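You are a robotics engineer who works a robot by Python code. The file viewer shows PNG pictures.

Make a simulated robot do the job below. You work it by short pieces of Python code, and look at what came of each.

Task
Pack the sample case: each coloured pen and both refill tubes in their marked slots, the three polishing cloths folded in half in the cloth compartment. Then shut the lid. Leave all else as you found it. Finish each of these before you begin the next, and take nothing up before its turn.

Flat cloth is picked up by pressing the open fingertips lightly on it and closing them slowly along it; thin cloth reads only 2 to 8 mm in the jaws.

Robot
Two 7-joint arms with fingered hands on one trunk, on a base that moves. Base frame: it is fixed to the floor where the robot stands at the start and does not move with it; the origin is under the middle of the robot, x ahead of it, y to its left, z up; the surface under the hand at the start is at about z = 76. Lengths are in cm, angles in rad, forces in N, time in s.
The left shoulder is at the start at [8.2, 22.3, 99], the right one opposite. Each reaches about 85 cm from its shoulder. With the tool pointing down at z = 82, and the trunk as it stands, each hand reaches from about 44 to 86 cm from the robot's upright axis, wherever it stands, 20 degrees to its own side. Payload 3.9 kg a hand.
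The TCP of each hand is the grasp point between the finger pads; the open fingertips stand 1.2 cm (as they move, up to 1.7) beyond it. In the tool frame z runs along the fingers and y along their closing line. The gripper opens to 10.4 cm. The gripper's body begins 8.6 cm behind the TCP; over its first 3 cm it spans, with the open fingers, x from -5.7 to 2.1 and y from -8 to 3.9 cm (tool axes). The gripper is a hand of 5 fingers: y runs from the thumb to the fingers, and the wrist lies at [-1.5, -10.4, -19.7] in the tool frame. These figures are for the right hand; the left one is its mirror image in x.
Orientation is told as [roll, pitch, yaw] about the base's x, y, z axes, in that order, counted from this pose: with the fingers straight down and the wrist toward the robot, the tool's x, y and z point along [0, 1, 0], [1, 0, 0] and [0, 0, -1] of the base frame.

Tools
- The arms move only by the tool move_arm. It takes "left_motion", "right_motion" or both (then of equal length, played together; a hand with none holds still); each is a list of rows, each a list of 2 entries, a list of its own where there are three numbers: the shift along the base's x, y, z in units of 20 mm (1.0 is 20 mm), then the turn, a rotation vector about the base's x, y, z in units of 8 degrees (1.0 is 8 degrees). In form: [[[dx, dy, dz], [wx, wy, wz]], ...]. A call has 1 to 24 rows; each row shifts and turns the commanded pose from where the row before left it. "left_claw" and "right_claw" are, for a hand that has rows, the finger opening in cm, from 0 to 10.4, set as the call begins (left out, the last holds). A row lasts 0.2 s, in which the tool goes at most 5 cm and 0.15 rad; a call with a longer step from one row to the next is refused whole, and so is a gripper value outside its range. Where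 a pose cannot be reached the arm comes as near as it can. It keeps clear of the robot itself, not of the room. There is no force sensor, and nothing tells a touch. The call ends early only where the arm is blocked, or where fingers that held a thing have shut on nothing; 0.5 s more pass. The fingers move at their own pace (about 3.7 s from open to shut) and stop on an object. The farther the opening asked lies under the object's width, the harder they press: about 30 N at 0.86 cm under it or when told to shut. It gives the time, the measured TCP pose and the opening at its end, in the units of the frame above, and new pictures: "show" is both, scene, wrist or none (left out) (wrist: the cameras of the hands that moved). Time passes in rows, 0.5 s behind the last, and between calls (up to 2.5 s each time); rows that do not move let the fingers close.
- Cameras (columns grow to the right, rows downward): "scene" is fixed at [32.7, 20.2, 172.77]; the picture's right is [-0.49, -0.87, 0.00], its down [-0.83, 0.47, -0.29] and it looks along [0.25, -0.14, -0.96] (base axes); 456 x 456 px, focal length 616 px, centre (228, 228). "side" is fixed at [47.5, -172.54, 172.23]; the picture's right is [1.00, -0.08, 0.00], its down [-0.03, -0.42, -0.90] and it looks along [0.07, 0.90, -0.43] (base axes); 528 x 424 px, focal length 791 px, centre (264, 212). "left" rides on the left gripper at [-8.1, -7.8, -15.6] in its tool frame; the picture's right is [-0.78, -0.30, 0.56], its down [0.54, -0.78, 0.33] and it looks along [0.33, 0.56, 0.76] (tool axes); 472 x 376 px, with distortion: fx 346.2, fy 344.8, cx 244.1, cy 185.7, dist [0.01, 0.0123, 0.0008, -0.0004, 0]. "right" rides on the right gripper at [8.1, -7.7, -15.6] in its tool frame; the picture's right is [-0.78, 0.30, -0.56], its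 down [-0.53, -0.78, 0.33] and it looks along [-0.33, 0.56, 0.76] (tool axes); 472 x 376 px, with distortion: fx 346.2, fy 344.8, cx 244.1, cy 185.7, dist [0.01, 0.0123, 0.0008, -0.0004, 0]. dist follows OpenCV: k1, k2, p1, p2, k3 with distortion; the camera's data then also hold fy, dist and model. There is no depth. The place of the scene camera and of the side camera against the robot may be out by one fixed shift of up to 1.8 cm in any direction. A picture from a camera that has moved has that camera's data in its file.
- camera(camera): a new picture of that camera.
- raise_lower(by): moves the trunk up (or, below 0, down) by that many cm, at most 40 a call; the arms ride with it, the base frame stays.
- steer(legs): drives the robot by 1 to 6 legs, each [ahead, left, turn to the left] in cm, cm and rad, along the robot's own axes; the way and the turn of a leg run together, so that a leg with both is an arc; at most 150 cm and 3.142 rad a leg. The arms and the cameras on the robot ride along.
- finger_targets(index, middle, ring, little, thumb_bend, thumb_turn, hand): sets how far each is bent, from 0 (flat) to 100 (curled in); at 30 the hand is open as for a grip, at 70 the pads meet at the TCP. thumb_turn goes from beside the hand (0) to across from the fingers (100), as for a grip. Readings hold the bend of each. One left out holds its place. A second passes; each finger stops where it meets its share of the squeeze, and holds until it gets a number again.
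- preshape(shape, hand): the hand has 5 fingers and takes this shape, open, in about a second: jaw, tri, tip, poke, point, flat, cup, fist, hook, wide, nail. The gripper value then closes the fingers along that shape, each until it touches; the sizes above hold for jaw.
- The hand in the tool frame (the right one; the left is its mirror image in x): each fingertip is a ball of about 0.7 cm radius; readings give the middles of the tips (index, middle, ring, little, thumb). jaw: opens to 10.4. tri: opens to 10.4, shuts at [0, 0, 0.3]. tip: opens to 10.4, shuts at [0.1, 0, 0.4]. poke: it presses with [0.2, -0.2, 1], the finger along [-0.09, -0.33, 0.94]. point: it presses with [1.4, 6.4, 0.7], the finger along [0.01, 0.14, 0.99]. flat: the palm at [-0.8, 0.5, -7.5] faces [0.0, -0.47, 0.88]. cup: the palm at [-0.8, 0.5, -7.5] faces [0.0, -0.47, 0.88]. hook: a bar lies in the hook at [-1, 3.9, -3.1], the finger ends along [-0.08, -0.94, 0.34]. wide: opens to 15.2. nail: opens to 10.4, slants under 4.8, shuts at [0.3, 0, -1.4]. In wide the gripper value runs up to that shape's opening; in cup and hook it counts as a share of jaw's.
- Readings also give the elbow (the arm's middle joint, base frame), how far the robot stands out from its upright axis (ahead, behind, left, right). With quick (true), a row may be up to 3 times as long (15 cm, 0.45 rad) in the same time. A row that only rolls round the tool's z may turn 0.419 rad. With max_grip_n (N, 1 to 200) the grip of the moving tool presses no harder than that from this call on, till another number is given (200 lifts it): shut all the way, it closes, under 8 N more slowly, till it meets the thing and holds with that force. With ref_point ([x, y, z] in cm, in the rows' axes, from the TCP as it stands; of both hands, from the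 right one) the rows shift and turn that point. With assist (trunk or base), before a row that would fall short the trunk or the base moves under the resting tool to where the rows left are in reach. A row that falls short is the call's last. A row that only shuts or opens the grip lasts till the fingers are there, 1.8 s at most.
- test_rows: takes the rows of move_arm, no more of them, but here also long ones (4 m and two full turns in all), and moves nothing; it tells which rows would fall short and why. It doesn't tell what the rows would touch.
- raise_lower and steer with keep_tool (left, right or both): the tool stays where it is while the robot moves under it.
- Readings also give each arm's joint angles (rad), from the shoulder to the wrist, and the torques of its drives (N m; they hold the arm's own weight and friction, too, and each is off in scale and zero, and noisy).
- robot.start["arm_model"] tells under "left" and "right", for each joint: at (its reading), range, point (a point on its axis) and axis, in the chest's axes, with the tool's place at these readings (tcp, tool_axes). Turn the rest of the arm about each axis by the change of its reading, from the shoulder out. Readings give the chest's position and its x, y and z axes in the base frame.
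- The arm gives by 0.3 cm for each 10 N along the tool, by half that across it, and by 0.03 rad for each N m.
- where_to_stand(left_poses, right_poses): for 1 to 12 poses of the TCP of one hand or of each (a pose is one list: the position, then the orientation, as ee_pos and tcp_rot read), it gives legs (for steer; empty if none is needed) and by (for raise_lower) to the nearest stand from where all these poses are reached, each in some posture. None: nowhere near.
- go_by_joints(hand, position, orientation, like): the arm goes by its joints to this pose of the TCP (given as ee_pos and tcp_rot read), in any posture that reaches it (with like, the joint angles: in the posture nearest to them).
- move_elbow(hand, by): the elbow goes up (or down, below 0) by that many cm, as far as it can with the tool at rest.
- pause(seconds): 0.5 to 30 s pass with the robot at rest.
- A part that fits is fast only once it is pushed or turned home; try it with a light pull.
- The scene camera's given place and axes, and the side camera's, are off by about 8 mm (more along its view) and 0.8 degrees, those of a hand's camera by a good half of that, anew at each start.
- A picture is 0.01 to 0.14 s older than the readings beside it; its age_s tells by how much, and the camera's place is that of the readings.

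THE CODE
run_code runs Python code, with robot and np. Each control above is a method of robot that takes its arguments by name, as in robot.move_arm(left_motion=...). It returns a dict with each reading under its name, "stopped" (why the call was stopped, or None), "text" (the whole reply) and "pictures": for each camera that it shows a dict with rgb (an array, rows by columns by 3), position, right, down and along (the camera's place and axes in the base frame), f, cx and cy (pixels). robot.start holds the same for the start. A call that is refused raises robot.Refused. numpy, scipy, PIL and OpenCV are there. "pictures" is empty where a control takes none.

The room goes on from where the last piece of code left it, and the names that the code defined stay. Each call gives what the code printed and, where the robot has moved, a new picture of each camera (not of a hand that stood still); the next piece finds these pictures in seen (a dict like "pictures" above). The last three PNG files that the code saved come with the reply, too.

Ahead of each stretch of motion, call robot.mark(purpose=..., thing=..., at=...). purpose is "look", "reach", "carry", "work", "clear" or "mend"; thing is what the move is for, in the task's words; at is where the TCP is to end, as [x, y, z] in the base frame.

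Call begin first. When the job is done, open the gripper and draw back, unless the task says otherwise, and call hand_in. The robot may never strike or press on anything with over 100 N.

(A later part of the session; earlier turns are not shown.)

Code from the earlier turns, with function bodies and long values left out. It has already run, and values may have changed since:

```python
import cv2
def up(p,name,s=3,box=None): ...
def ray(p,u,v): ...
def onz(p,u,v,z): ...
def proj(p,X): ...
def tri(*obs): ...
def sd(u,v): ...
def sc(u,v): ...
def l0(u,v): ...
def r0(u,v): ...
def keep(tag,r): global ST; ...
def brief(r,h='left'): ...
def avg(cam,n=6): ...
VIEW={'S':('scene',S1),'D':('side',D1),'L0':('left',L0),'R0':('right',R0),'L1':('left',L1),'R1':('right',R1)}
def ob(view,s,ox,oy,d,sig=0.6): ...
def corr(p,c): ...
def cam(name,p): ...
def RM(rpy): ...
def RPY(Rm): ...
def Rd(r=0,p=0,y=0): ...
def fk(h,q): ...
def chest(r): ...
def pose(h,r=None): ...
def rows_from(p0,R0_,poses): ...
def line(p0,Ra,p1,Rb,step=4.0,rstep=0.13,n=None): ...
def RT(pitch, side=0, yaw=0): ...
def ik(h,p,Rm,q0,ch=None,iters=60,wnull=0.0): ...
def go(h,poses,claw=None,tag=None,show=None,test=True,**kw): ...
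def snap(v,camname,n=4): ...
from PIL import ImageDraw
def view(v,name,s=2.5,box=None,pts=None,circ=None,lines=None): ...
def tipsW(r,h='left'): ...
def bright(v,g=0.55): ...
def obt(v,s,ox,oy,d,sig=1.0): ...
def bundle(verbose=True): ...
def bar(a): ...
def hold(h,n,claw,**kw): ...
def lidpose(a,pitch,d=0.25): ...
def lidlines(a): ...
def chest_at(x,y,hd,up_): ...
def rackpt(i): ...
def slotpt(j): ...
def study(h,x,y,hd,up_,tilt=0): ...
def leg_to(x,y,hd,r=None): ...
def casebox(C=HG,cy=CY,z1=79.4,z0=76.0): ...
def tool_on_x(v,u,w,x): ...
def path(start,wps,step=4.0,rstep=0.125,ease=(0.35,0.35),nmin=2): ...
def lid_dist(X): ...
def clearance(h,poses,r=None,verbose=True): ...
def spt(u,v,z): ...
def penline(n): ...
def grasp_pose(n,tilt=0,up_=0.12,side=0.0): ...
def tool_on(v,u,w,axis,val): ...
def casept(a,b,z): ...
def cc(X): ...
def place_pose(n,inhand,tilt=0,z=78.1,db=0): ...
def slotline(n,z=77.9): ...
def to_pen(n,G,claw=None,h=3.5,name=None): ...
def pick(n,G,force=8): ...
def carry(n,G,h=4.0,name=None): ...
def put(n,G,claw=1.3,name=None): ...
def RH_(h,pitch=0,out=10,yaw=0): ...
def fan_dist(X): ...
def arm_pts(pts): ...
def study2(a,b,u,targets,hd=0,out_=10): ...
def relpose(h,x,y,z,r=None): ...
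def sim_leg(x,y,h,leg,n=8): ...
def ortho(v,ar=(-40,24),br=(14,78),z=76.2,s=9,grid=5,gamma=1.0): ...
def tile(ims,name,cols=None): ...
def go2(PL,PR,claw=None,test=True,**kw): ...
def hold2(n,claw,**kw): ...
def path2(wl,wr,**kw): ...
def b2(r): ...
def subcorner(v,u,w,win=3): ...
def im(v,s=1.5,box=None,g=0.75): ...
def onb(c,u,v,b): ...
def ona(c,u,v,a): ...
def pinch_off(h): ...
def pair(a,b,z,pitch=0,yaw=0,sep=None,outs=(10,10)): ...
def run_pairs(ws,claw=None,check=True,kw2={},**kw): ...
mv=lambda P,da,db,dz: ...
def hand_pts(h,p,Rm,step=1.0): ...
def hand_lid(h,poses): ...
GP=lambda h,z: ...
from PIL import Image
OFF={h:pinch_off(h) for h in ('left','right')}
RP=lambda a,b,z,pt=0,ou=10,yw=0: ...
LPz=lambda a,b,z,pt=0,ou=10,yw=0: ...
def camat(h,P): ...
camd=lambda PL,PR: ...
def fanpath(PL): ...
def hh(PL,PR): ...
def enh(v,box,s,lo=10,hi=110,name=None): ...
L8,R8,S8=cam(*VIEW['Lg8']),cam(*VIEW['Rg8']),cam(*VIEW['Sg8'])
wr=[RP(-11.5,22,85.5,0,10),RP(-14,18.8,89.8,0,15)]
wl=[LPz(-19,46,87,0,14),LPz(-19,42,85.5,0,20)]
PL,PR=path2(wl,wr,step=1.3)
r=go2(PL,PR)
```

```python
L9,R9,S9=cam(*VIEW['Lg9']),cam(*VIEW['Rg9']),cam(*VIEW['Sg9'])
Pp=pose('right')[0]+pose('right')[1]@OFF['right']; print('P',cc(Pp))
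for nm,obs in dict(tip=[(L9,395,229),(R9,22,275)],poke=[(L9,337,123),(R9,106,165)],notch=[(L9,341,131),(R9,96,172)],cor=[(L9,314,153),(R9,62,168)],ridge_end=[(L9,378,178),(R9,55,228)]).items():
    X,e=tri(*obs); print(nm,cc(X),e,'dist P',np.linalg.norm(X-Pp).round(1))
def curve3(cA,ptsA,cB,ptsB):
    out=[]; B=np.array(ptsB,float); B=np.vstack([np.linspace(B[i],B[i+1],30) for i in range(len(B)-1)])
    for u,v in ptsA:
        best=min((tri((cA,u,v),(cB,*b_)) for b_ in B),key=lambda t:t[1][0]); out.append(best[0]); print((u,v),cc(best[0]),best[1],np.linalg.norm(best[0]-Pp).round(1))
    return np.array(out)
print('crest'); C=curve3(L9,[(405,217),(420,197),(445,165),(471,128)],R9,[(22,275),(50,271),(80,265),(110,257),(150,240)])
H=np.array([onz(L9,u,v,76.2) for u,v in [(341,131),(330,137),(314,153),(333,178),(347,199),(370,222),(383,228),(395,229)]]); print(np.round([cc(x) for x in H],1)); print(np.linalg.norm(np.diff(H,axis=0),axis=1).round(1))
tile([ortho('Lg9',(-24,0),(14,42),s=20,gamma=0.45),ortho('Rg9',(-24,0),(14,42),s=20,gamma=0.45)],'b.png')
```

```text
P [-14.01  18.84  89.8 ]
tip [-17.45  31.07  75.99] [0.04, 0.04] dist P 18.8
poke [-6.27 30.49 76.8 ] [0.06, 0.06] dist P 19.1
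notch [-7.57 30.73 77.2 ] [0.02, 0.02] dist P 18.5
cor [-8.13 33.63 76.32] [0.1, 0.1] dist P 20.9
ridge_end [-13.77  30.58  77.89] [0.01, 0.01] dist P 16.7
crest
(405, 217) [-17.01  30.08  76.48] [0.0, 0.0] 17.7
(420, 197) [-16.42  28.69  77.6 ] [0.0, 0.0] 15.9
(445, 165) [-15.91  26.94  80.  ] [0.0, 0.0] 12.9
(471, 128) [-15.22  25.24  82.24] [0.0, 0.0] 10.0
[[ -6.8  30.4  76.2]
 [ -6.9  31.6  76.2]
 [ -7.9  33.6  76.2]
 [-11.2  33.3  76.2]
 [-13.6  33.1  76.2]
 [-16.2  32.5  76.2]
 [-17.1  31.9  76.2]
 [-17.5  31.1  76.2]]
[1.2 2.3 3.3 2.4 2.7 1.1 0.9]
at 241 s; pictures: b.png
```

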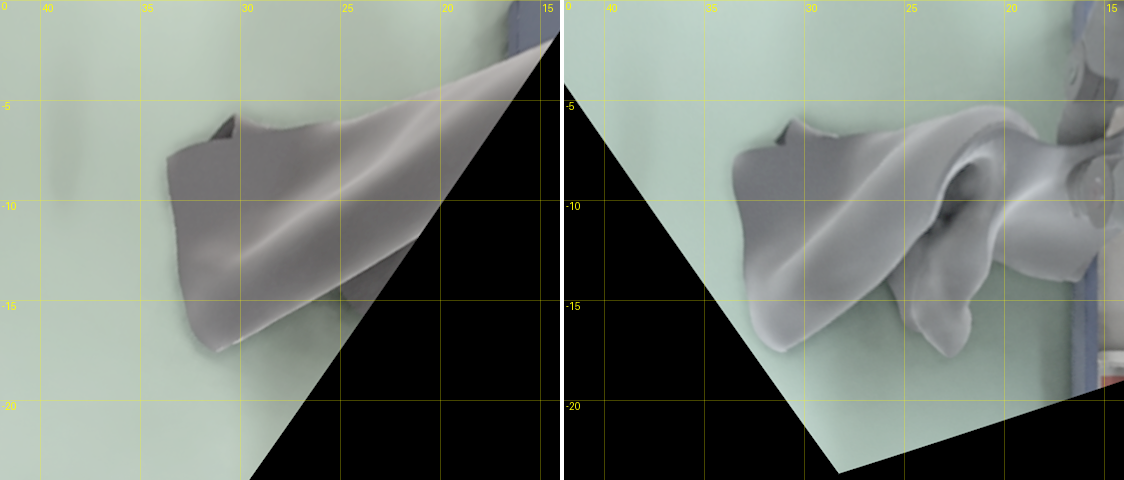

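```python
IT=np.array(ST['left_fingertips'][0])
def IP(a,b,z,pt=12,ou=20,yw=0):
    Rm=RH_('left',pt,ou,yw); return (casept(a,b,z)-Rm@IT,Rm)
P=IP(-9.3,32,76.7); print(np.round([cc(x) for x in P[0]+np.array(ST['left_fingertips'])@P[1].T],1))
PL=path(pose('left'),[IP(-10,34,81,9,22),IP(-9.35,32.1,78,12,22)],step=1.8,ease=(0.35,0.4))+[IP(-9.3,32,z,12,22) for z in (77.4,77.0,76.75,76.68)]
PR=[pose('right')]*len(PL); print(hh(PL,PR))
DL=path(PL[-1],[IP(-2.5,31,76.68,11,22,-6),IP(4.0,28.6,76.68,10,22,-12)],step=1.1,ease=(0.4,0.3))
DR=path(pose('right'),[RP(-12.5,18.6,88,0,15,-4),RP(-10.6,18.4,85.6,0,15,-8)],step=1.1,nmin=len(DL))
print(len(DL),len(DR),hh(DL,DR),hand_lid('left',DL),hand_lid('right',DR),fanpath(PL+DL))
t=robot.test_rows(left_motion=rows_from(*pose('left'),PL[::2]+DL[::2])); print(t['text'])
```

```text
[[ -9.3  32.   76.7]
 [-11.7  34.5  81.8]
 [-12.1  36.3  82.1]
 [-12.   37.6  82.5]
 [-15.6  32.   78.2]]
[12.3, 11.2, 10.0, 8.9, 8.1, 7.5, 7.2, 7.2, 7.6, 7.9, 8.3, 8.6, 8.8, 8.8]
14 14 [8.8, 8.8, 8.8, 8.9, 8.9, 9.0, 9.1, 9.1, 9.2, 9.1, 9.0, 9.0, 8.9, 8.9] [16.7 16.2 15.7 15.1 14.6 14.2 13.8 13.3 12.9 12.5 12.  11.2 10.6 10.3] [10.5 10.3 10.   9.7  9.4  9.1  8.7  8.4  8.   7.7  7.4  7.2  7.   6.8] [7.5, 8.0, 8.5, 9.1, 9.6, 10.1, 10.6, 11.0, 11.3, 11.4, 11.4, 11.4, 11.4, 11.4, 11.6, 11.8, 11.9, 12.1, 12.3, 12.4, 12.6, 12.8, 13.0, 13.2, 13.2, 13.2, 13.2, 13.2]
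every row is in reach
left fingertips at the last pose, as now bent (base frame): [[58.7, 73.9, 76.7], [56.1, 76.8, 81.6], [55.9, 78.6, 81.8], [55.9, 79.8, 82.0], [52.3, 74.2, 77.9]]
at 241 s; pictures: scene, side
```

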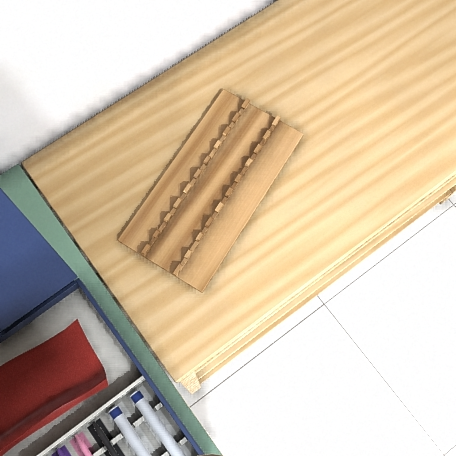

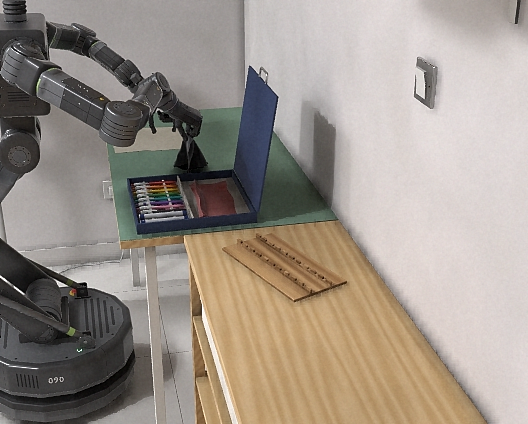

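```python
robot.mark(purpose='mend',thing='grey polishing cloth',at=[float(x) for x in DL[-1][0]])
r=go('left',PL); print(cc(tipsW(r)[0]))
DL=path(pose('left'),[IP(-2.5,31,76.68,11,22,-6),IP(4.0,28.6,76.68,10,22,-12)],step=1.1,ease=(0.4,0.3))
DL=[(p-[0,0,(p+Rm@IT)[2]-76.68],Rm) for p,Rm in DL]
DR=path(pose('right'),[RP(-12.5,18.6,88,0,15,-4),RP(-10.6,18.4,85.6,0,15,-8)],step=1.1,nmin=len(DL))
r=go2(DL,DR); b2(r); print(cc(tipsW(r)[0]))
snap('Rh0','right',12); snap('Lh0','left',12); snap('Sh0','side',16)
tile([im('Lh0',1.7,None,0.45),im('Rh0',1.7,None,0.45)],'a.png')
tile([ortho('Lh0',(-22,10),(14,42),s=18,gamma=0.45),ortho('Rh0',(-22,10),(14,42),s=18,gamma=0.45)],'b.png')
enh('Sh0',(160,110,245,180),11,10,140,'c.png')
```

```text
[-9.23 31.94 76.85]
left [ 1.02 29.41 77.75] [-0.384, 0.176, -0.049] w 5.0 tips [0.05, 3.09, 0.37] [-0.03, -3.38, 0.29] elbow [-29.84  53.11 106.1 ]
right [-10.49  18.05  85.8 ] [0.267, 0.0, 0.014] w 0.49 tips [0.46, 0.46, 0.27] [0.08, -0.88, 0.18] elbow [-35.7 -14.  105.2]
t 247.0 fan 13.3 chest z 119.0
[ 3.92 28.71 76.85]
at 247 s; pictures: scene, right, left, side, a.png, b.png, c.png
```

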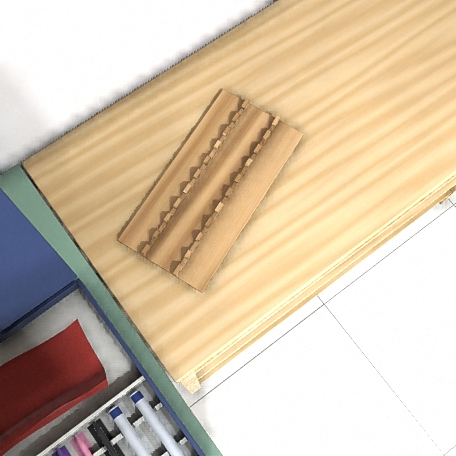

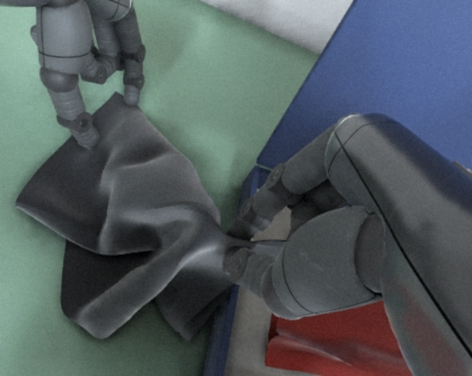

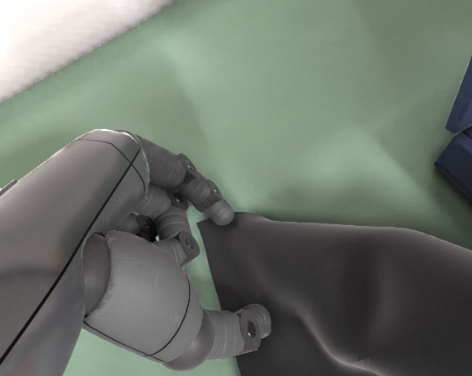

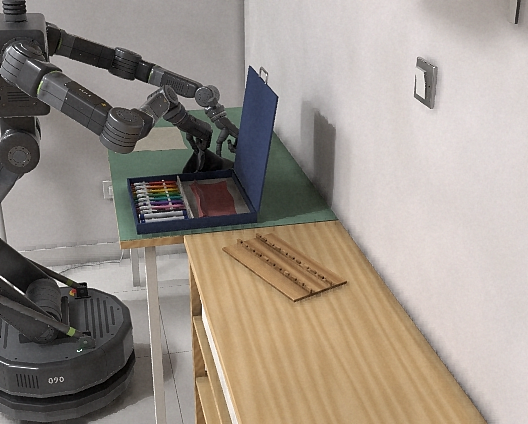

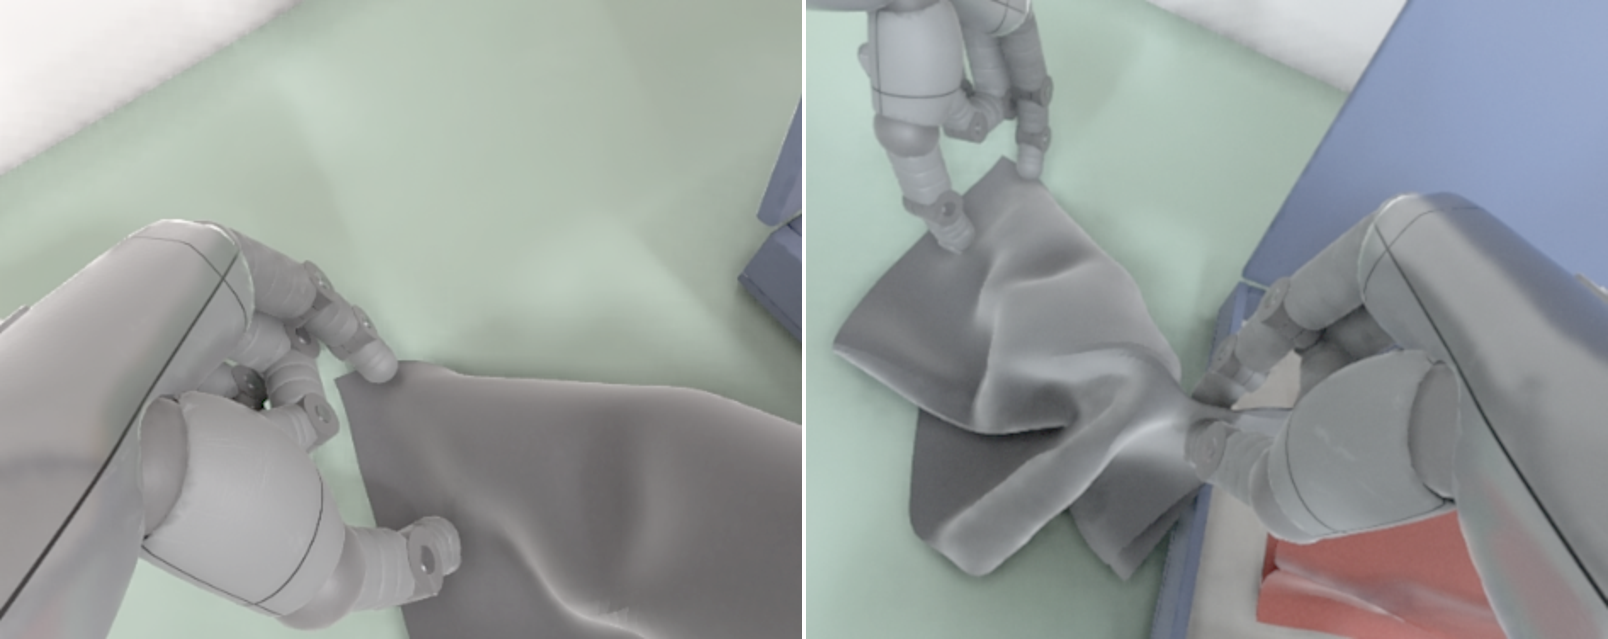

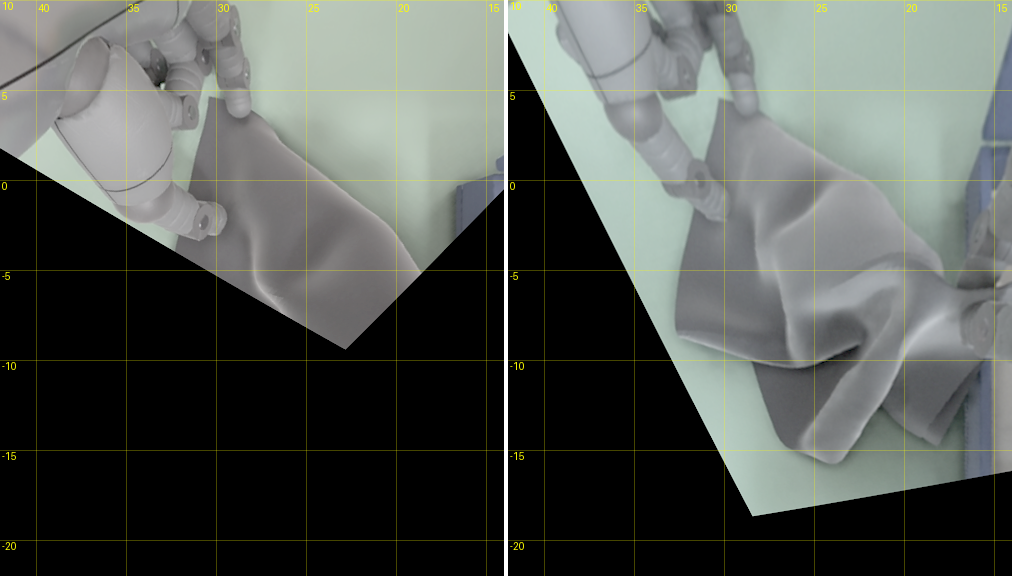

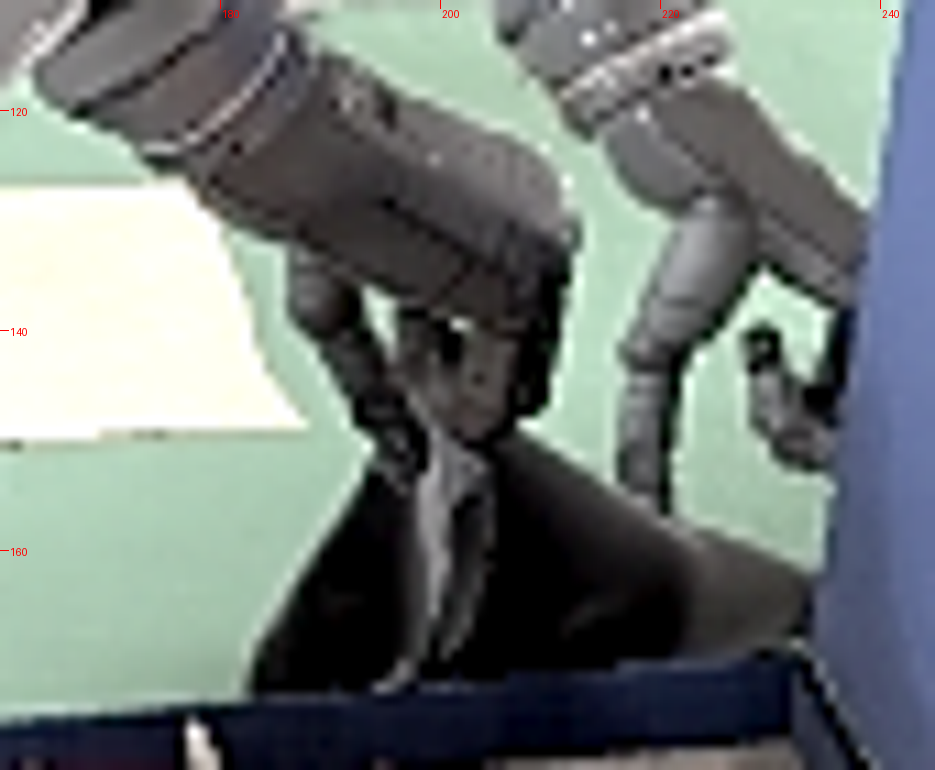

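```python
wr=[RP(-9.5,21.5,92,0,14,-11),RP(-7.5,25.5,98.5,-3,12,-16),RP(-6,28,103,-5,12,-20)]
wl=[IP(3.3,30.8,79.3,8,23,-10),LPz(-6,40,85,2,31,2),LPz(-14,47.5,88.5,0,40,12)]
PL,PR=path2(wl,wr,step=1.9)
print(len(PL),camd(PL,PR),fanpath(PL),hh(PL,PR),hand_lid('right',PR))
t=robot.test_rows(left_motion=rows_from(*pose('left'),PL),right_motion=rows_from(*pose('right'),PR)); print(t['text'])
print(np.round(proj(camat('left',PL[-1]),np.array([casept(-10.5,36.5,83.5),casept(-3,33,80),casept(-8.5,33,92)]))))
print(np.round(proj(camat('right',PR[-1]),np.array([casept(-10.5,36.5,83.5),casept(-3,33,80),casept(-8.5,33,92)]))))
R7,S7=cam(*VIEW['Rg7']),cam(*VIEW['Sg7'])
for nm,obs in dict(far=[(R7,190,198),(S7,203.8,105)],nearcone=[(R7,162,366),(S7,171.5,118)],tip=[(R7,85,385),(S7,162,130)]).items():
    X,e=tri(*obs); print(nm,cc(X),e)
```

```text
16 [16.2, 15.8, 15.3, 14.9, 14.6, 14.5, 14.6, 14.7, 15.1, 15.6, 16.4, 17.4, 18.6, 20.0, 21.2, 22.1] [13.3, 13.3, 13.2, 12.7, 12.3, 11.9, 11.2, 10.4, 9.7, 8.9, 8.2, 7.5, 6.9, 6.1, 5.5, 5.1] [9.2, 9.7, 9.7, 9.3, 9.0, 8.9, 9.0, 9.1, 9.5, 10.0, 10.8, 11.8, 13.0, 14.4, 15.6, 16.5] [ 6.9  6.9  7.   7.   7.1  7.3  7.4  7.6  7.9  8.2  8.5  8.9  9.2  9.6  9.8 10. ]
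every row is in reach
left fingertips at the last pose, as now bent (base frame): [[41.4, 90.5, 87.9], [36.7, 93.0, 91.2], [35.8, 94.5, 90.8], [35.3, 95.7, 90.6], [35.4, 88.3, 87.9]]
right fingertips at the last pose, as now bent (base frame): [[50.1, 71.6, 103.1], [48.5, 69.4, 108.8], [47.8, 67.7, 109.1], [47.4, 66.5, 109.3], [48.7, 71.5, 103.0]]
[[374. 238.]
 [370. 186.]
 [471. 137.]]
[[ 46. 375.]
 [104. 294.]
 [109. 330.]]
far [-5.27 40.6  93.71] [0.07, 0.07]
nearcone [-16.9   37.04  91.06] [0.14, 0.14]
tip [-19.5   40.95  85.87] [0.2, 0.2]
at 247 s; pictures: scene, side
```

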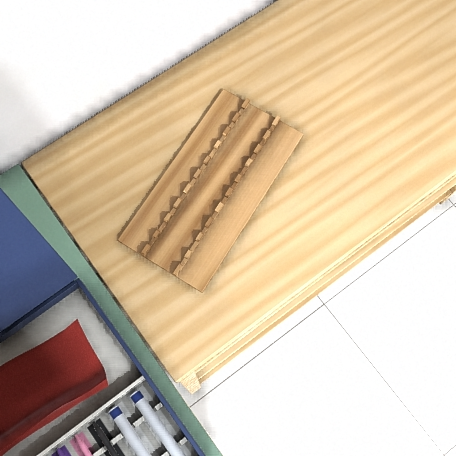

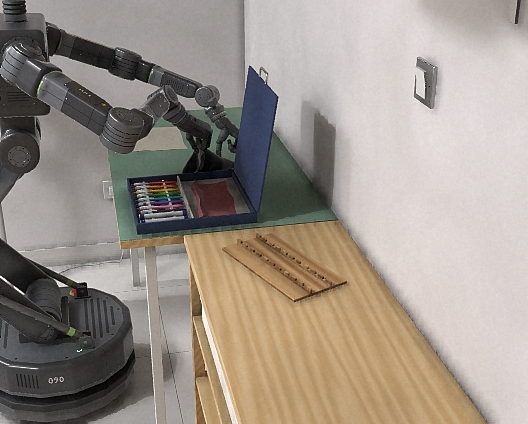

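```python
wr=[RP(-9.5,21,92,0,13,-17),RP(-7.5,24,98,-2,10,-32),RP(-6,26,102,-3,8,-45)]
wl=[IP(3.3,31,79.5,8,23,-9),LPz(-5,39.5,85,2,31,6),LPz(-13.5,42.5,89,0,40,24)]
PL,PR=path2(wl,wr,step=1.7,rstep=0.07)
print(len(PL),camd(PL,PR),fanpath(PL),hh(PL,PR),hand_lid('right',PR)); clearance('right',PR)
t=robot.test_rows(left_motion=rows_from(*pose('left'),PL),right_motion=rows_from(*pose('right'),PR)); print(t['text'])
print(np.round(proj(camat('left',PL[-1]),np.array([casept(-9.2,33.4,85.6),casept(-3,27,80),casept(-8,30,92)]))))
if 'every row is in reach' in t['text']:
    robot.mark(purpose='mend',thing='grey polishing cloth',at=[float(x) for x in PR[-1][0]])
    r=go2(PL,PR); b2(r)
    snap('Rh1','right',12); snap('Lh1','left',12); snap('Sh1','side',16)
    tile([im('Lh1',1.7,None,0.45),im('Rh1',1.7,None,0.45)],'a.png')
    enh('Sh1',(165,70,245,170),9,10,140,'c.png')
```

```text
16 [16.2, 15.7, 15.1, 14.7, 14.3, 14.1, 13.9, 13.8, 13.7, 13.7, 14.1, 14.9, 16.1, 17.6, 19.0, 19.9] [13.3, 13.3, 13.3, 12.9, 12.5, 12.1, 11.7, 11.0, 10.2, 9.5, 8.7, 8.1, 7.4, 6.7, 6.1, 5.8] [9.2, 9.6, 9.5, 9.1, 8.7, 8.5, 8.3, 8.2, 8.1, 8.1, 8.5, 9.3, 10.5, 10.6, 10.6, 10.7] [6.9 7.  7.  7.1 7.1 7.2 7.3 7.4 7.5 7.6 7.7 7.9 8.  8.2 8.3 8.4]
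rows 16 min arm-lid 6.8 at 0 tcp-lid 11.4 lowest arm z 99.6 ik err 0.01
every row is in reach
left fingertips at the last pose, as now bent (base frame): [[42.4, 86.2, 88.3], [37.3, 87.7, 91.7], [36.1, 89.0, 91.3], [35.3, 90.0, 91.1], [37.0, 82.8, 88.4]]
right fingertips at the last pose, as now bent (base frame): [[50.4, 69.3, 102.0], [48.4, 68.2, 107.9], [47.0, 67.0, 108.4], [46.2, 66.0, 108.7], [49.0, 69.8, 102.0]]
[[371. 242.]
 [411. 222.]
 [470. 178.]]
left [-13.52  42.49  88.6 ] [-0.703, 0.003, 0.569] w 5.08 tips [-0.02, 3.19, 0.4] [-0.03, -3.38, 0.29] elbow [-45.63  75.72 106.8 ]
right [ -5.99  25.67 102.22] [0.138, -0.052, -0.63] w 0.45 tips [0.46, 0.46, 0.27] [0.08, -0.88, 0.18] elbow [-26.76   2.32 116.  ]
t 251.3 fan 5.7 chest z 118.99
at 252 s; pictures: scene, right, left, side, a.png, c.png
```

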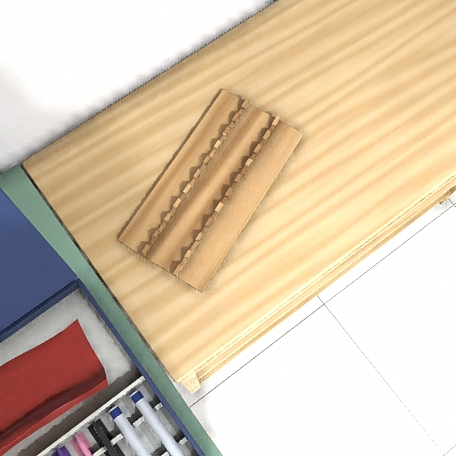

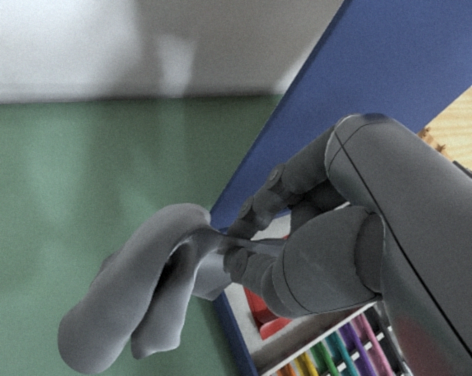

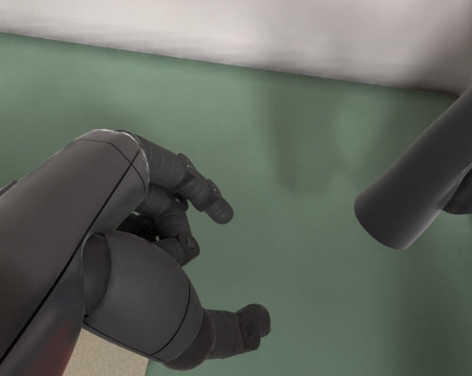

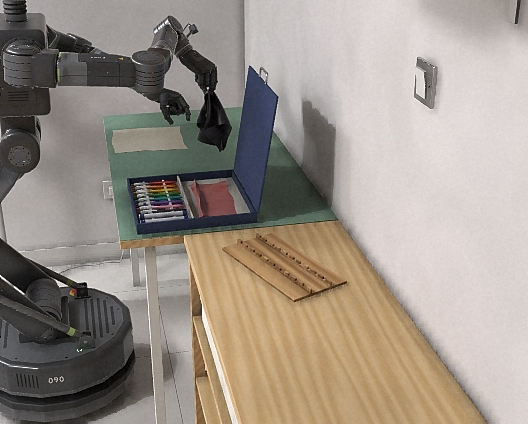

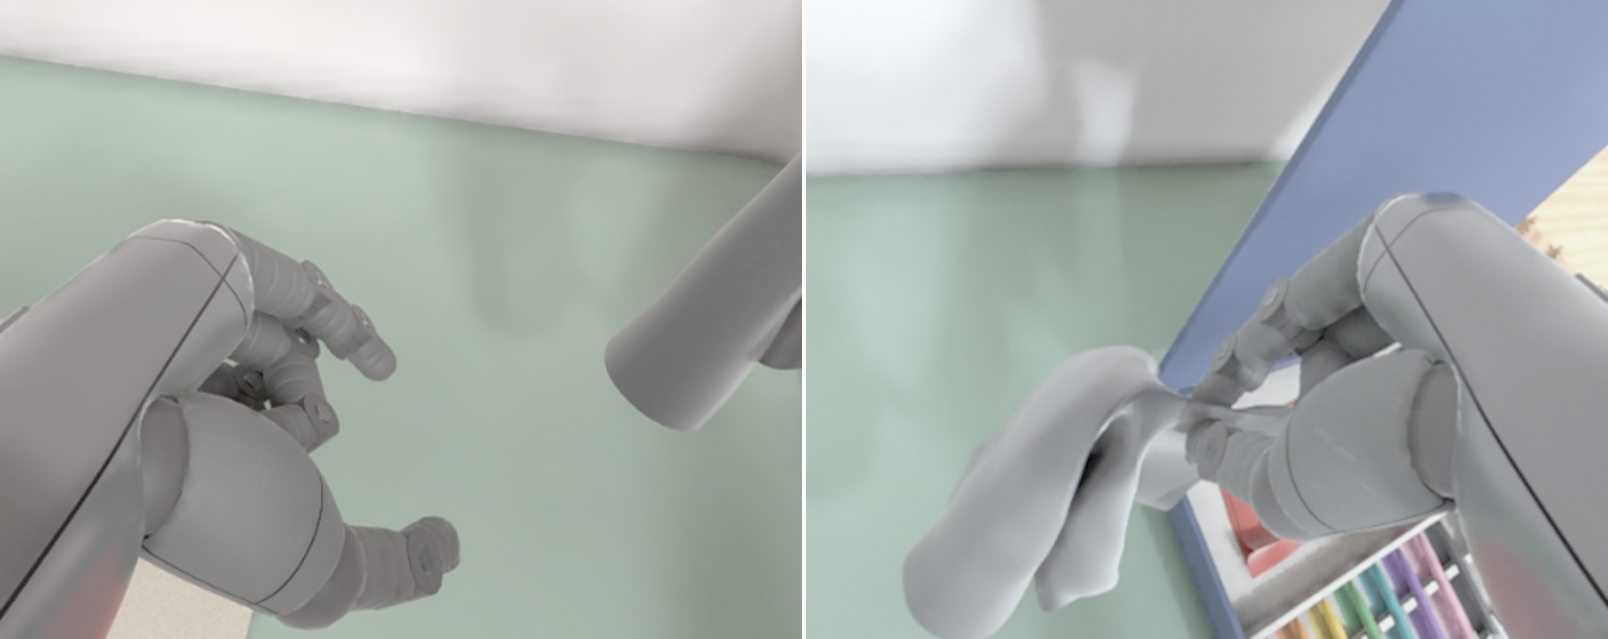

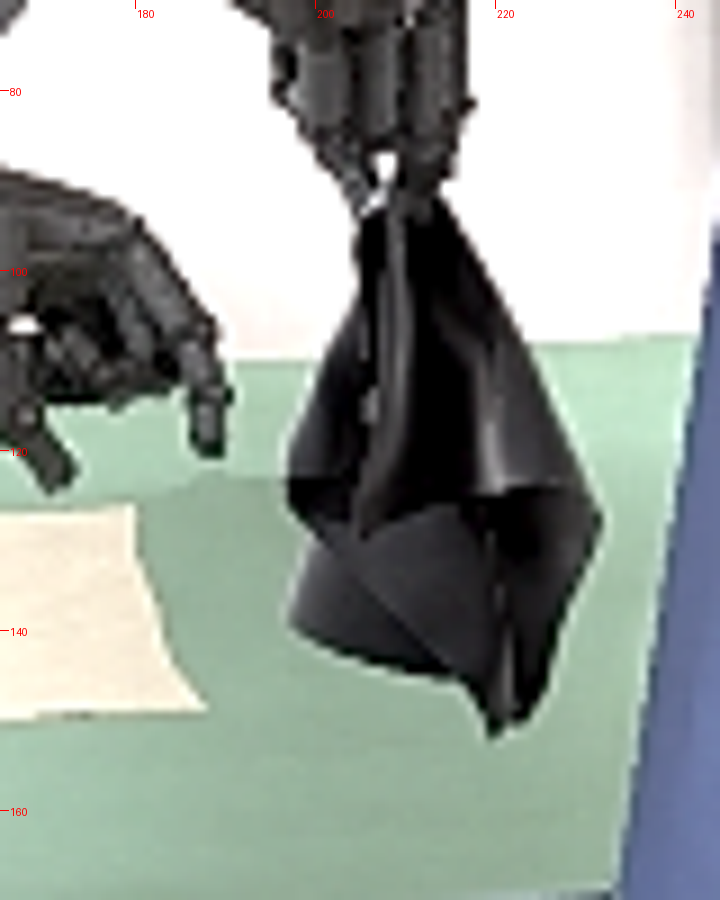

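```python
L1,R1,S1=cam(*VIEW['Lh1']),cam(*VIEW['Rh1']),cam(*VIEW['Sh1'])
Pp=pose('right')[0]+pose('right')[1]@OFF['right']; print('P',cc(Pp))
tile([enh('Lh1',(330,70,472,270),4.5,10,120),enh('Rh1',(40,190,260,376),4.5,10,120)],'a.png')
def sil(v,seed,box):
    x=VIEW[v][1]['rgb'].astype(float); g=(x[...,1]-(x[...,0]+x[...,2])/2)/(x.sum(2)/3+1)
    m=(g<0.12).astype(np.uint8); mm=np.zeros_like(m); mm[box[1]:box[3],box[0]:box[2]]=1; m*=mm
    cs,_=cv2.findContours(m,cv2.RETR_EXTERNAL,cv2.CHAIN_APPROX_NONE); c=max(cs,key=len)[:,0,:]+0.5; return c
cL=sil('Lh1',None,(340,130,472,270)); cR=sil('Rh1',None,(45,270,135,376))
print(cL[::8].tolist()); print(cR[::8].tolist())
```

```text
P [ -5.92  26.03 101.98]
[[427.5, 130.5], [420.5, 137.5], [413.5, 145.5], [406.5, 153.5], [398.5, 161.5], [393.5, 167.5], [386.5, 175.5], [378.5, 182.5], [370.5, 189.5], [362.5, 195.5], [356.5, 203.5], [355.5, 211.5], [357.5, 219.5], [362.5, 227.5], [367.5, 233.5], [373.5, 240.5], [380.5, 245.5], [388.5, 250.5], [396.5, 253.5], [404.5, 254.5], [412.5, 252.5], [420.5, 244.5], [426.5, 237.5], [433.5, 229.5], [439.5, 221.5], [446.5, 214.5], [451.5, 215.5], [458.5, 218.5], [466.5, 218.5], [471.5, 214.5], [471.5, 206.5], [471.5, 198.5], [471.5, 190.5], [471.5, 182.5], [471.5, 174.5], [471.5, 166.5], [471.5, 158.5], [471.5, 150.5], [471.5, 142.5], [471.5, 134.5], [467.5, 130.5], [459.5, 130.5], [451.5, 130.5], [443.5, 130.5], [435.5, 130.5]]
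[[96.5, 270.5], [93.5, 278.5], [88.5, 286.5], [85.5, 294.5], [81.5, 302.5], [74.5, 310.5], [67.5, 316.5], [61.5, 323.5], [57.5, 331.5], [57.5, 339.5], [57.5, 347.5], [59.5, 355.5], [63.5, 363.5], [69.5, 370.5], [77.5, 375.5], [85.5, 375.5], [93.5, 375.5], [101.5, 375.5], [109.5, 373.5], [117.5, 366.5], [123.5, 358.5], [127.5, 350.5], [132.5, 342.5], [134.5, 342.5], [134.5, 334.5], [134.5, 326.5], [134.5, 318.5], [134.5, 310.5], [134.5, 302.5], [134.5, 294.5], [134.5, 286.5], [134.5, 278.5], [134.5, 270.5], [126.5, 270.5], [118.5, 270.5], [110.5, 270.5], [102.5, 270.5]]
at 252 s; pictures: a.png
```

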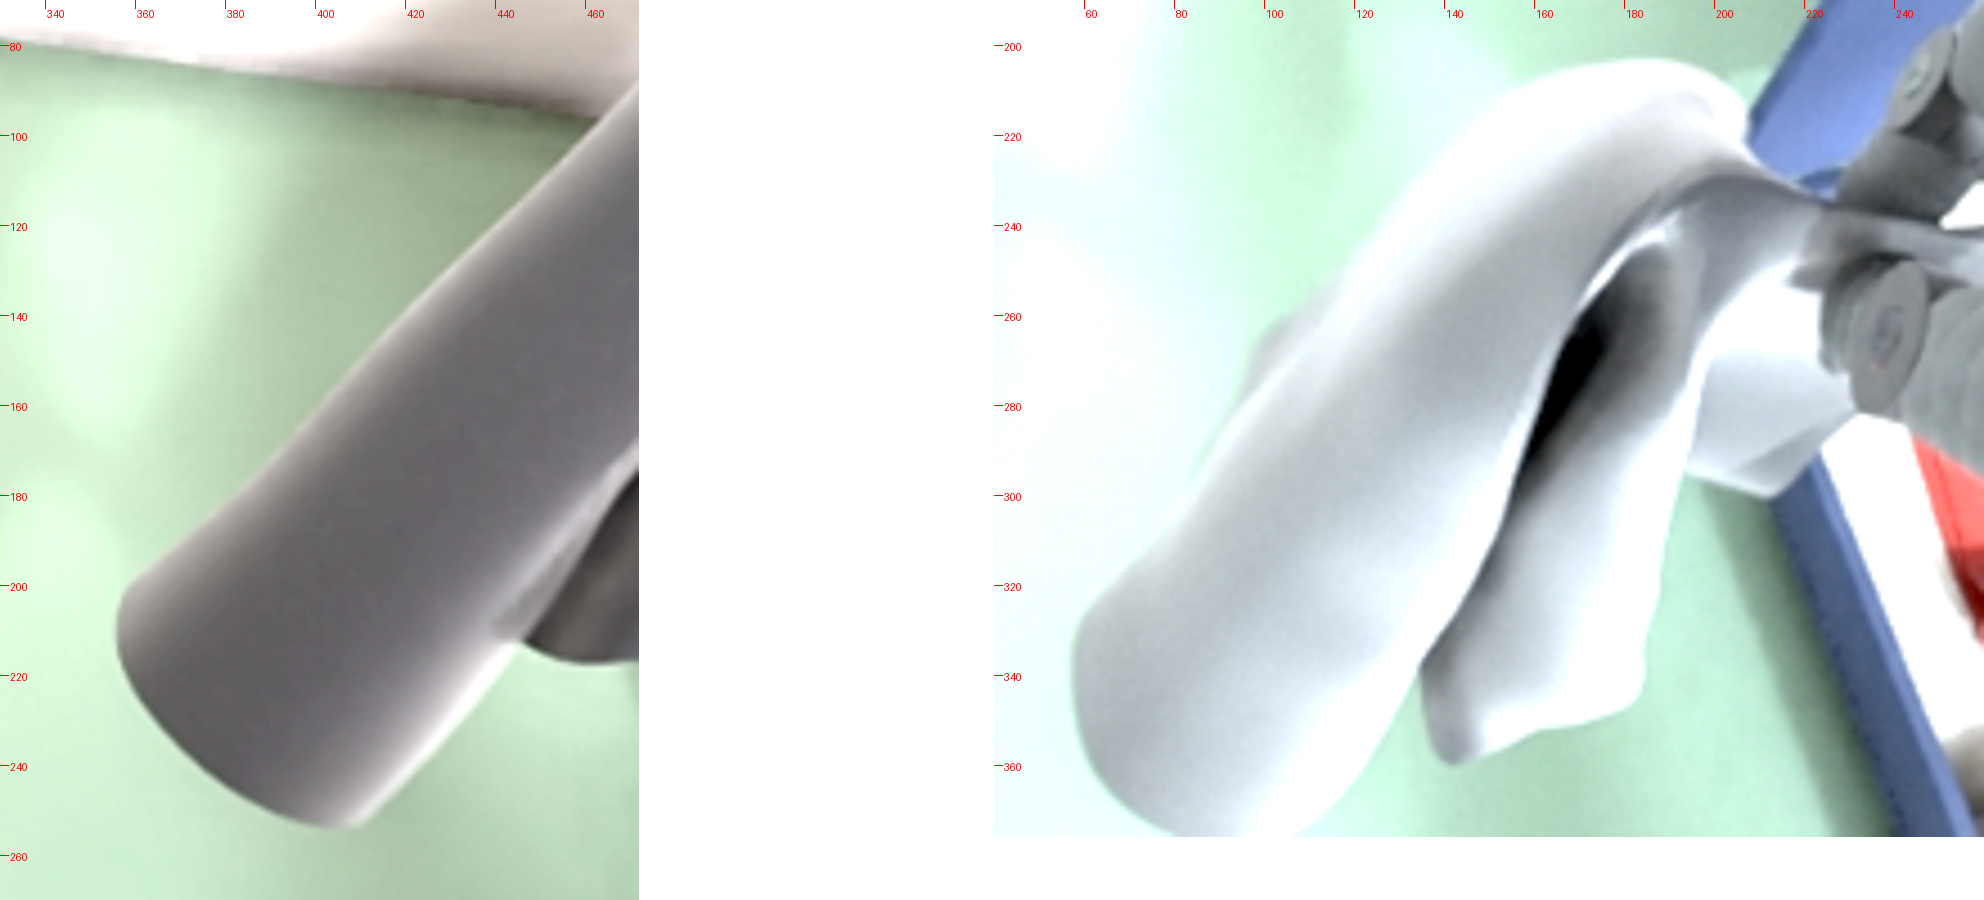

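```python
snap('Rh1','right',8); snap('Lh1','left',8); snap('Sh1','side',16)
L1,R1,S1=cam(*VIEW['Lh1']),cam(*VIEW['Rh1']),cam(*VIEW['Sh1'])
cL=sil('Lh1',None,(340,130,472,270)); cR=sil('Rh1',None,(45,270,135,376))
arcL=cL[(cL[:,1]>197)&(cL[:,0]<414)]; arcR=cR[(cR[:,1]>320)&(cR[:,0]<122)&(cR[:,1]<375)]
arcL=arcL[::7]
HEM=[]
for u,v in arcL:
    c_=[(tri((L1,u,v),(R1,*b_)),b_) for b_ in arcR]; c_.sort(key=lambda t:t[0][1][0]); (X,e),b_=c_[0]
    print((u,v),b_,cc(X),e,np.linalg.norm(X-Pp).round(1),np.round(proj(S1,X)[0],1)); HEM.append(X)
enh('Sh1',(190,110,240,160),18,10,110,'c.png')
```

```text
(np.float64(355.5), np.float64(197.5)) [ 60.5 320.5] [-4.3  33.5  83.69] [0.0, 0.0] 19.8 [211.3 139.9]
(np.float64(353.5), np.float64(204.5)) [ 58.5 335.5] [-5.42 33.93 84.2 ] [0.0, 0.0] 19.5 [207.7 138.3]
(np.float64(354.5), np.float64(211.5)) [ 59.5 350.5] [-6.56 34.16 84.86] [0.0, 0.0] 19.0 [204.1 136.4]
(np.float64(356.5), np.float64(218.5)) [ 62.5 359.5] [-7.28 34.12 85.01] [0.0, 0.0] 18.8 [202.  136.2]
(np.float64(361.5), np.float64(225.5)) [ 68.5 366.5] [-7.94 33.87 85.18] [0.0, 0.0] 18.7 [200.1 136.1]
(np.float64(367.5), np.float64(232.5)) [ 75.5 370.5] [-8.44 33.49 85.14] [0.01, 0.01] 18.6 [198.8 136.7]
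(np.float64(373.5), np.float64(238.5)) [ 82.5 373.5] [-8.86 33.1  85.13] [0.0, 0.0] 18.5 [197.7 137.2]
(np.float64(380.5), np.float64(243.5)) [ 89.5 374.5] [-9.16 32.66 85.1 ] [0.01, 0.01] 18.4 [197.  137.8]
(np.float64(387.5), np.float64(247.5)) [ 96.5 374.5] [-9.4  32.2  85.09] [0.01, 0.01] 18.3 [196.6 138.3]
(np.float64(394.5), np.float64(249.5)) [103.5 371.5] [-9.43 31.67 85.  ] [0.01, 0.01] 18.2 [196.7 139.1]
(np.float64(401.5), np.float64(250.5)) [110.5 366.5] [-9.32 31.08 84.81] [0.01, 0.01] 18.2 [197.3 140.2]
(np.float64(408.5), np.float64(247.5)) [115.5 361.5] [-9.14 30.66 85.04] [0.0, 0.0] 17.9 [198.1 139.9]
at 252 s; pictures: c.png
```

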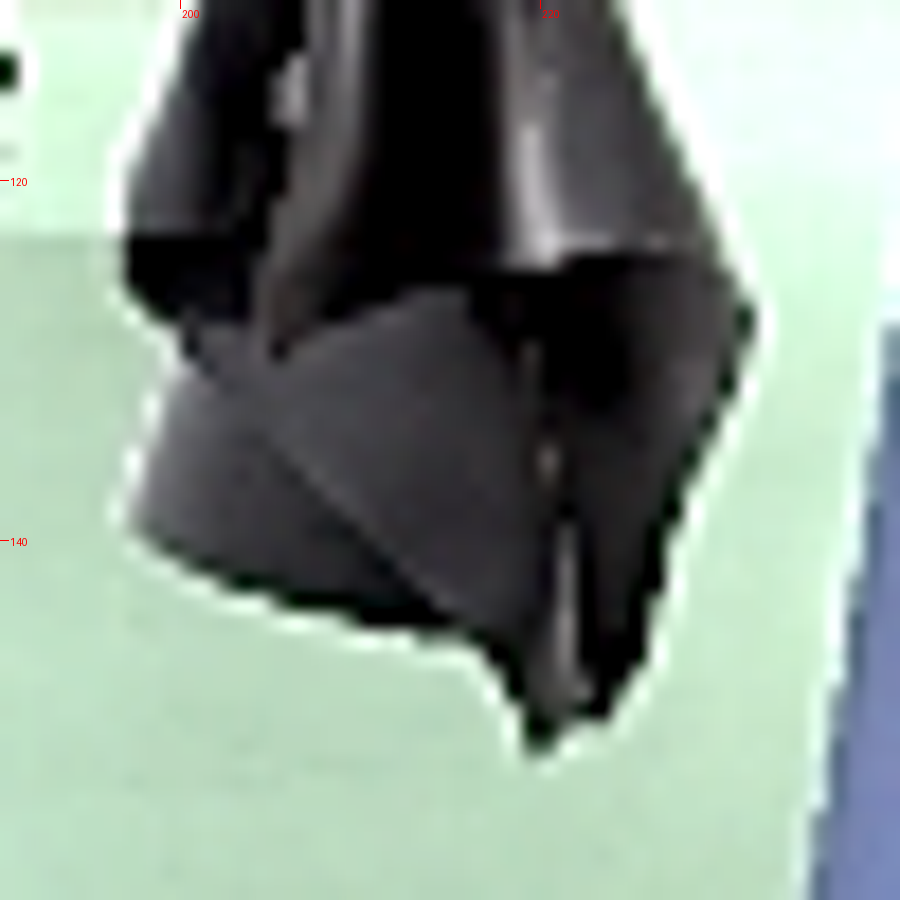

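```python
print(ST["right joints allow a turn about the tool's z of"],ST['right_joint angles'],ST['left_joint angles'])
for ry in (-80,-90,-100):
  for ly in (45,55,65):
    wr=[RP(-6,26.5,102,-3,8,(ry-45)/2),RP(-6,27,102,-3,8,ry)]
    th=np.radians(ry+45); M=np.array([[np.cos(th),-np.sin(th)],[np.sin(th),np.cos(th)]]); c2=np.array([-6,27])+M@np.array([-1.6,5.3])
    d=np.array([-np.sin(np.radians(ly)),np.cos(np.radians(ly))])
    wl=[LPz(*(c2+7*d),89,0,48,(ly+24)/2),LPz(*c2,86.8,0,52,ly)]
    PL,PR=path2(wl,wr,step=1.7,rstep=0.1)
    t=robot.test_rows(left_motion=rows_from(*pose('left'),PL),right_motion=rows_from(*pose('right'),PR))
    print(ry,ly,len(PL),min(hh(PL,PR)),min(fanpath(PL)),t['text'][:160].split('\n')[0])
```

```text
[1.396, -3.491] [1.499, 0.119, -1.367, 1.445, 0.733, -1.936, 1.939] [0.86, 1.023, -1.258, 2.1, 0.314, -0.873, 2.019]
-80 45 10 3.8 5.9 every row is in reach
-80 55 10 2.6 5.9 every row is in reach
-80 65 11 1.5 5.9 every row is in reach
-90 45 11 2.6 5.9 every row is in reach
-90 55 11 1.5 5.9 every row is in reach
-90 65 11 0.9 5.9 every row is in reach
-100 45 11 1.5 6.0 every row is in reach
-100 55 11 0.9 5.9 every row is in reach
-100 65 12 0.3 5.9 every row is in reach
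at 252 s; pictures: scene, side
```

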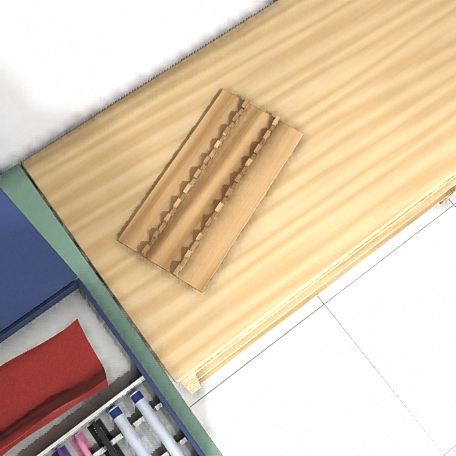

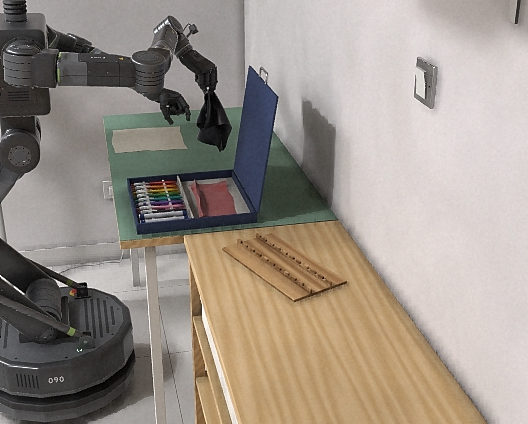

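```python
ry,ly,ln=-95,50,62
th=np.radians(ry+45); M=np.array([[np.cos(th),-np.sin(th)],[np.sin(th),np.cos(th)]]); c2=np.array([-6,27])+M@np.array([-1.6,5.3]); d=np.array([-np.sin(np.radians(ly)),np.cos(np.radians(ly))])
wr=[RP(-6,26.5,102,-3,5,(ry-45)/2),RP(-6,27,102,-3,2,ry)]
wl=[LPz(*(c2+8*d),88.5,0,ln,ly)]
PL,PR=path2(wl,wr,step=1.7,rstep=0.085)
print(len(PL),hh(PL,PR),hh([LPz(*c2,86.8,0,ln,ly)],[PR[-1]]),fanpath(PL)); clearance('left',PL); clearance('right',PR)
robot.mark(purpose='reach',thing='grey polishing cloth',at=[float(x) for x in LPz(*c2,86.8,0,ln,ly)[0]])
r=go2(PL,PR); b2(r); print(r['right_joint angles'])
```

```text
12 [10.8, 10.4, 10.1, 10.0, 10.1, 10.4, 10.8, 11.4, 12.0, 11.9, 11.4, 11.2] [5.1] [5.7, 5.6, 5.5, 5.4, 5.3, 5.3, 5.3, 5.4, 5.5, 5.7, 5.8, 6.0]
rows 12 min arm-lid 25.0 at 11 tcp-lid 22.4 lowest arm z 90.6 ik err 0.01
rows 12 min arm-lid 8.5 at 0 tcp-lid 12.9 lowest arm z 110.6 ik err 0.1
left [-9.23 36.81 88.53] [-1.075, 0.0, 1.026] w 5.08 tips [-0.02, 3.19, 0.4] [-0.03, -3.38, 0.29] elbow [-44.5   66.84  96.2 ]
right [ -6.25  26.77 102.32] [0.033, -0.054, -1.501] w 0.45 tips [0.46, 0.46, 0.27] [0.08, -0.88, 0.18] elbow [-29.84  17.58 122.8 ]
t 254.9 fan 5.9 chest z 119.02
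[1.752, -0.363, -1.957, 0.482, 1.539, -2.014, 2.377]
at 255 s; pictures: scene, right, left, side
```

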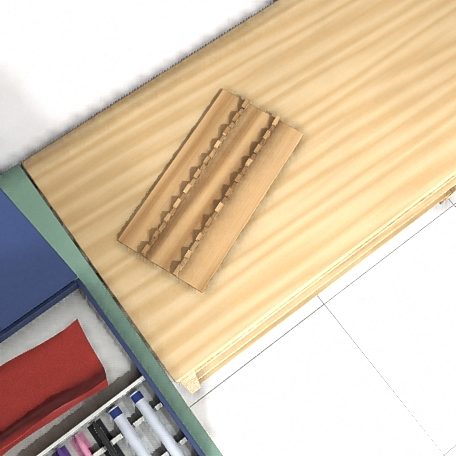

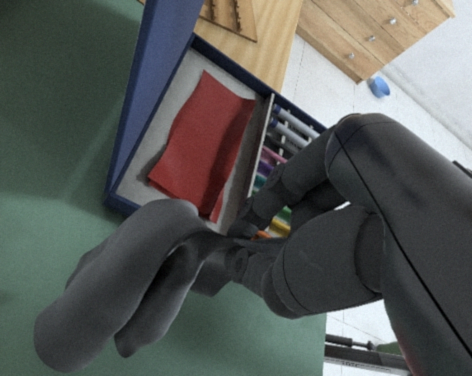

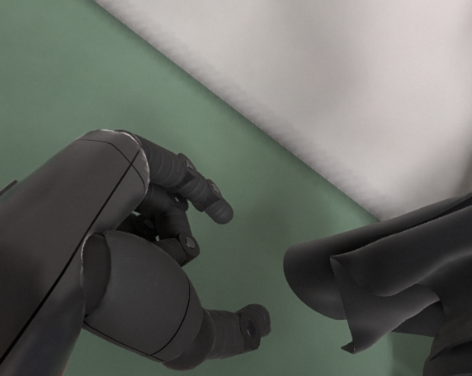

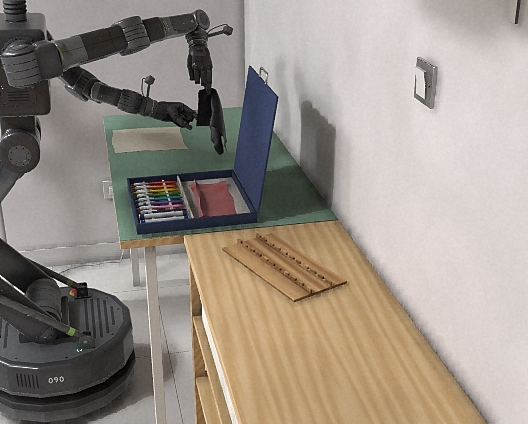

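```python
snap('Rh2','right',8); snap('Lh2','left',8); snap('Sh2','side',16)
tile([enh('Lh2',(180,40,472,376),3,10,130),enh('Rh2',(20,170,280,376),3.5,10,150)],'a.png')
enh('Sh2',(180,85,245,165),12,10,120,'c.png')
```

```text
at 256 s; pictures: a.png, c.png
```

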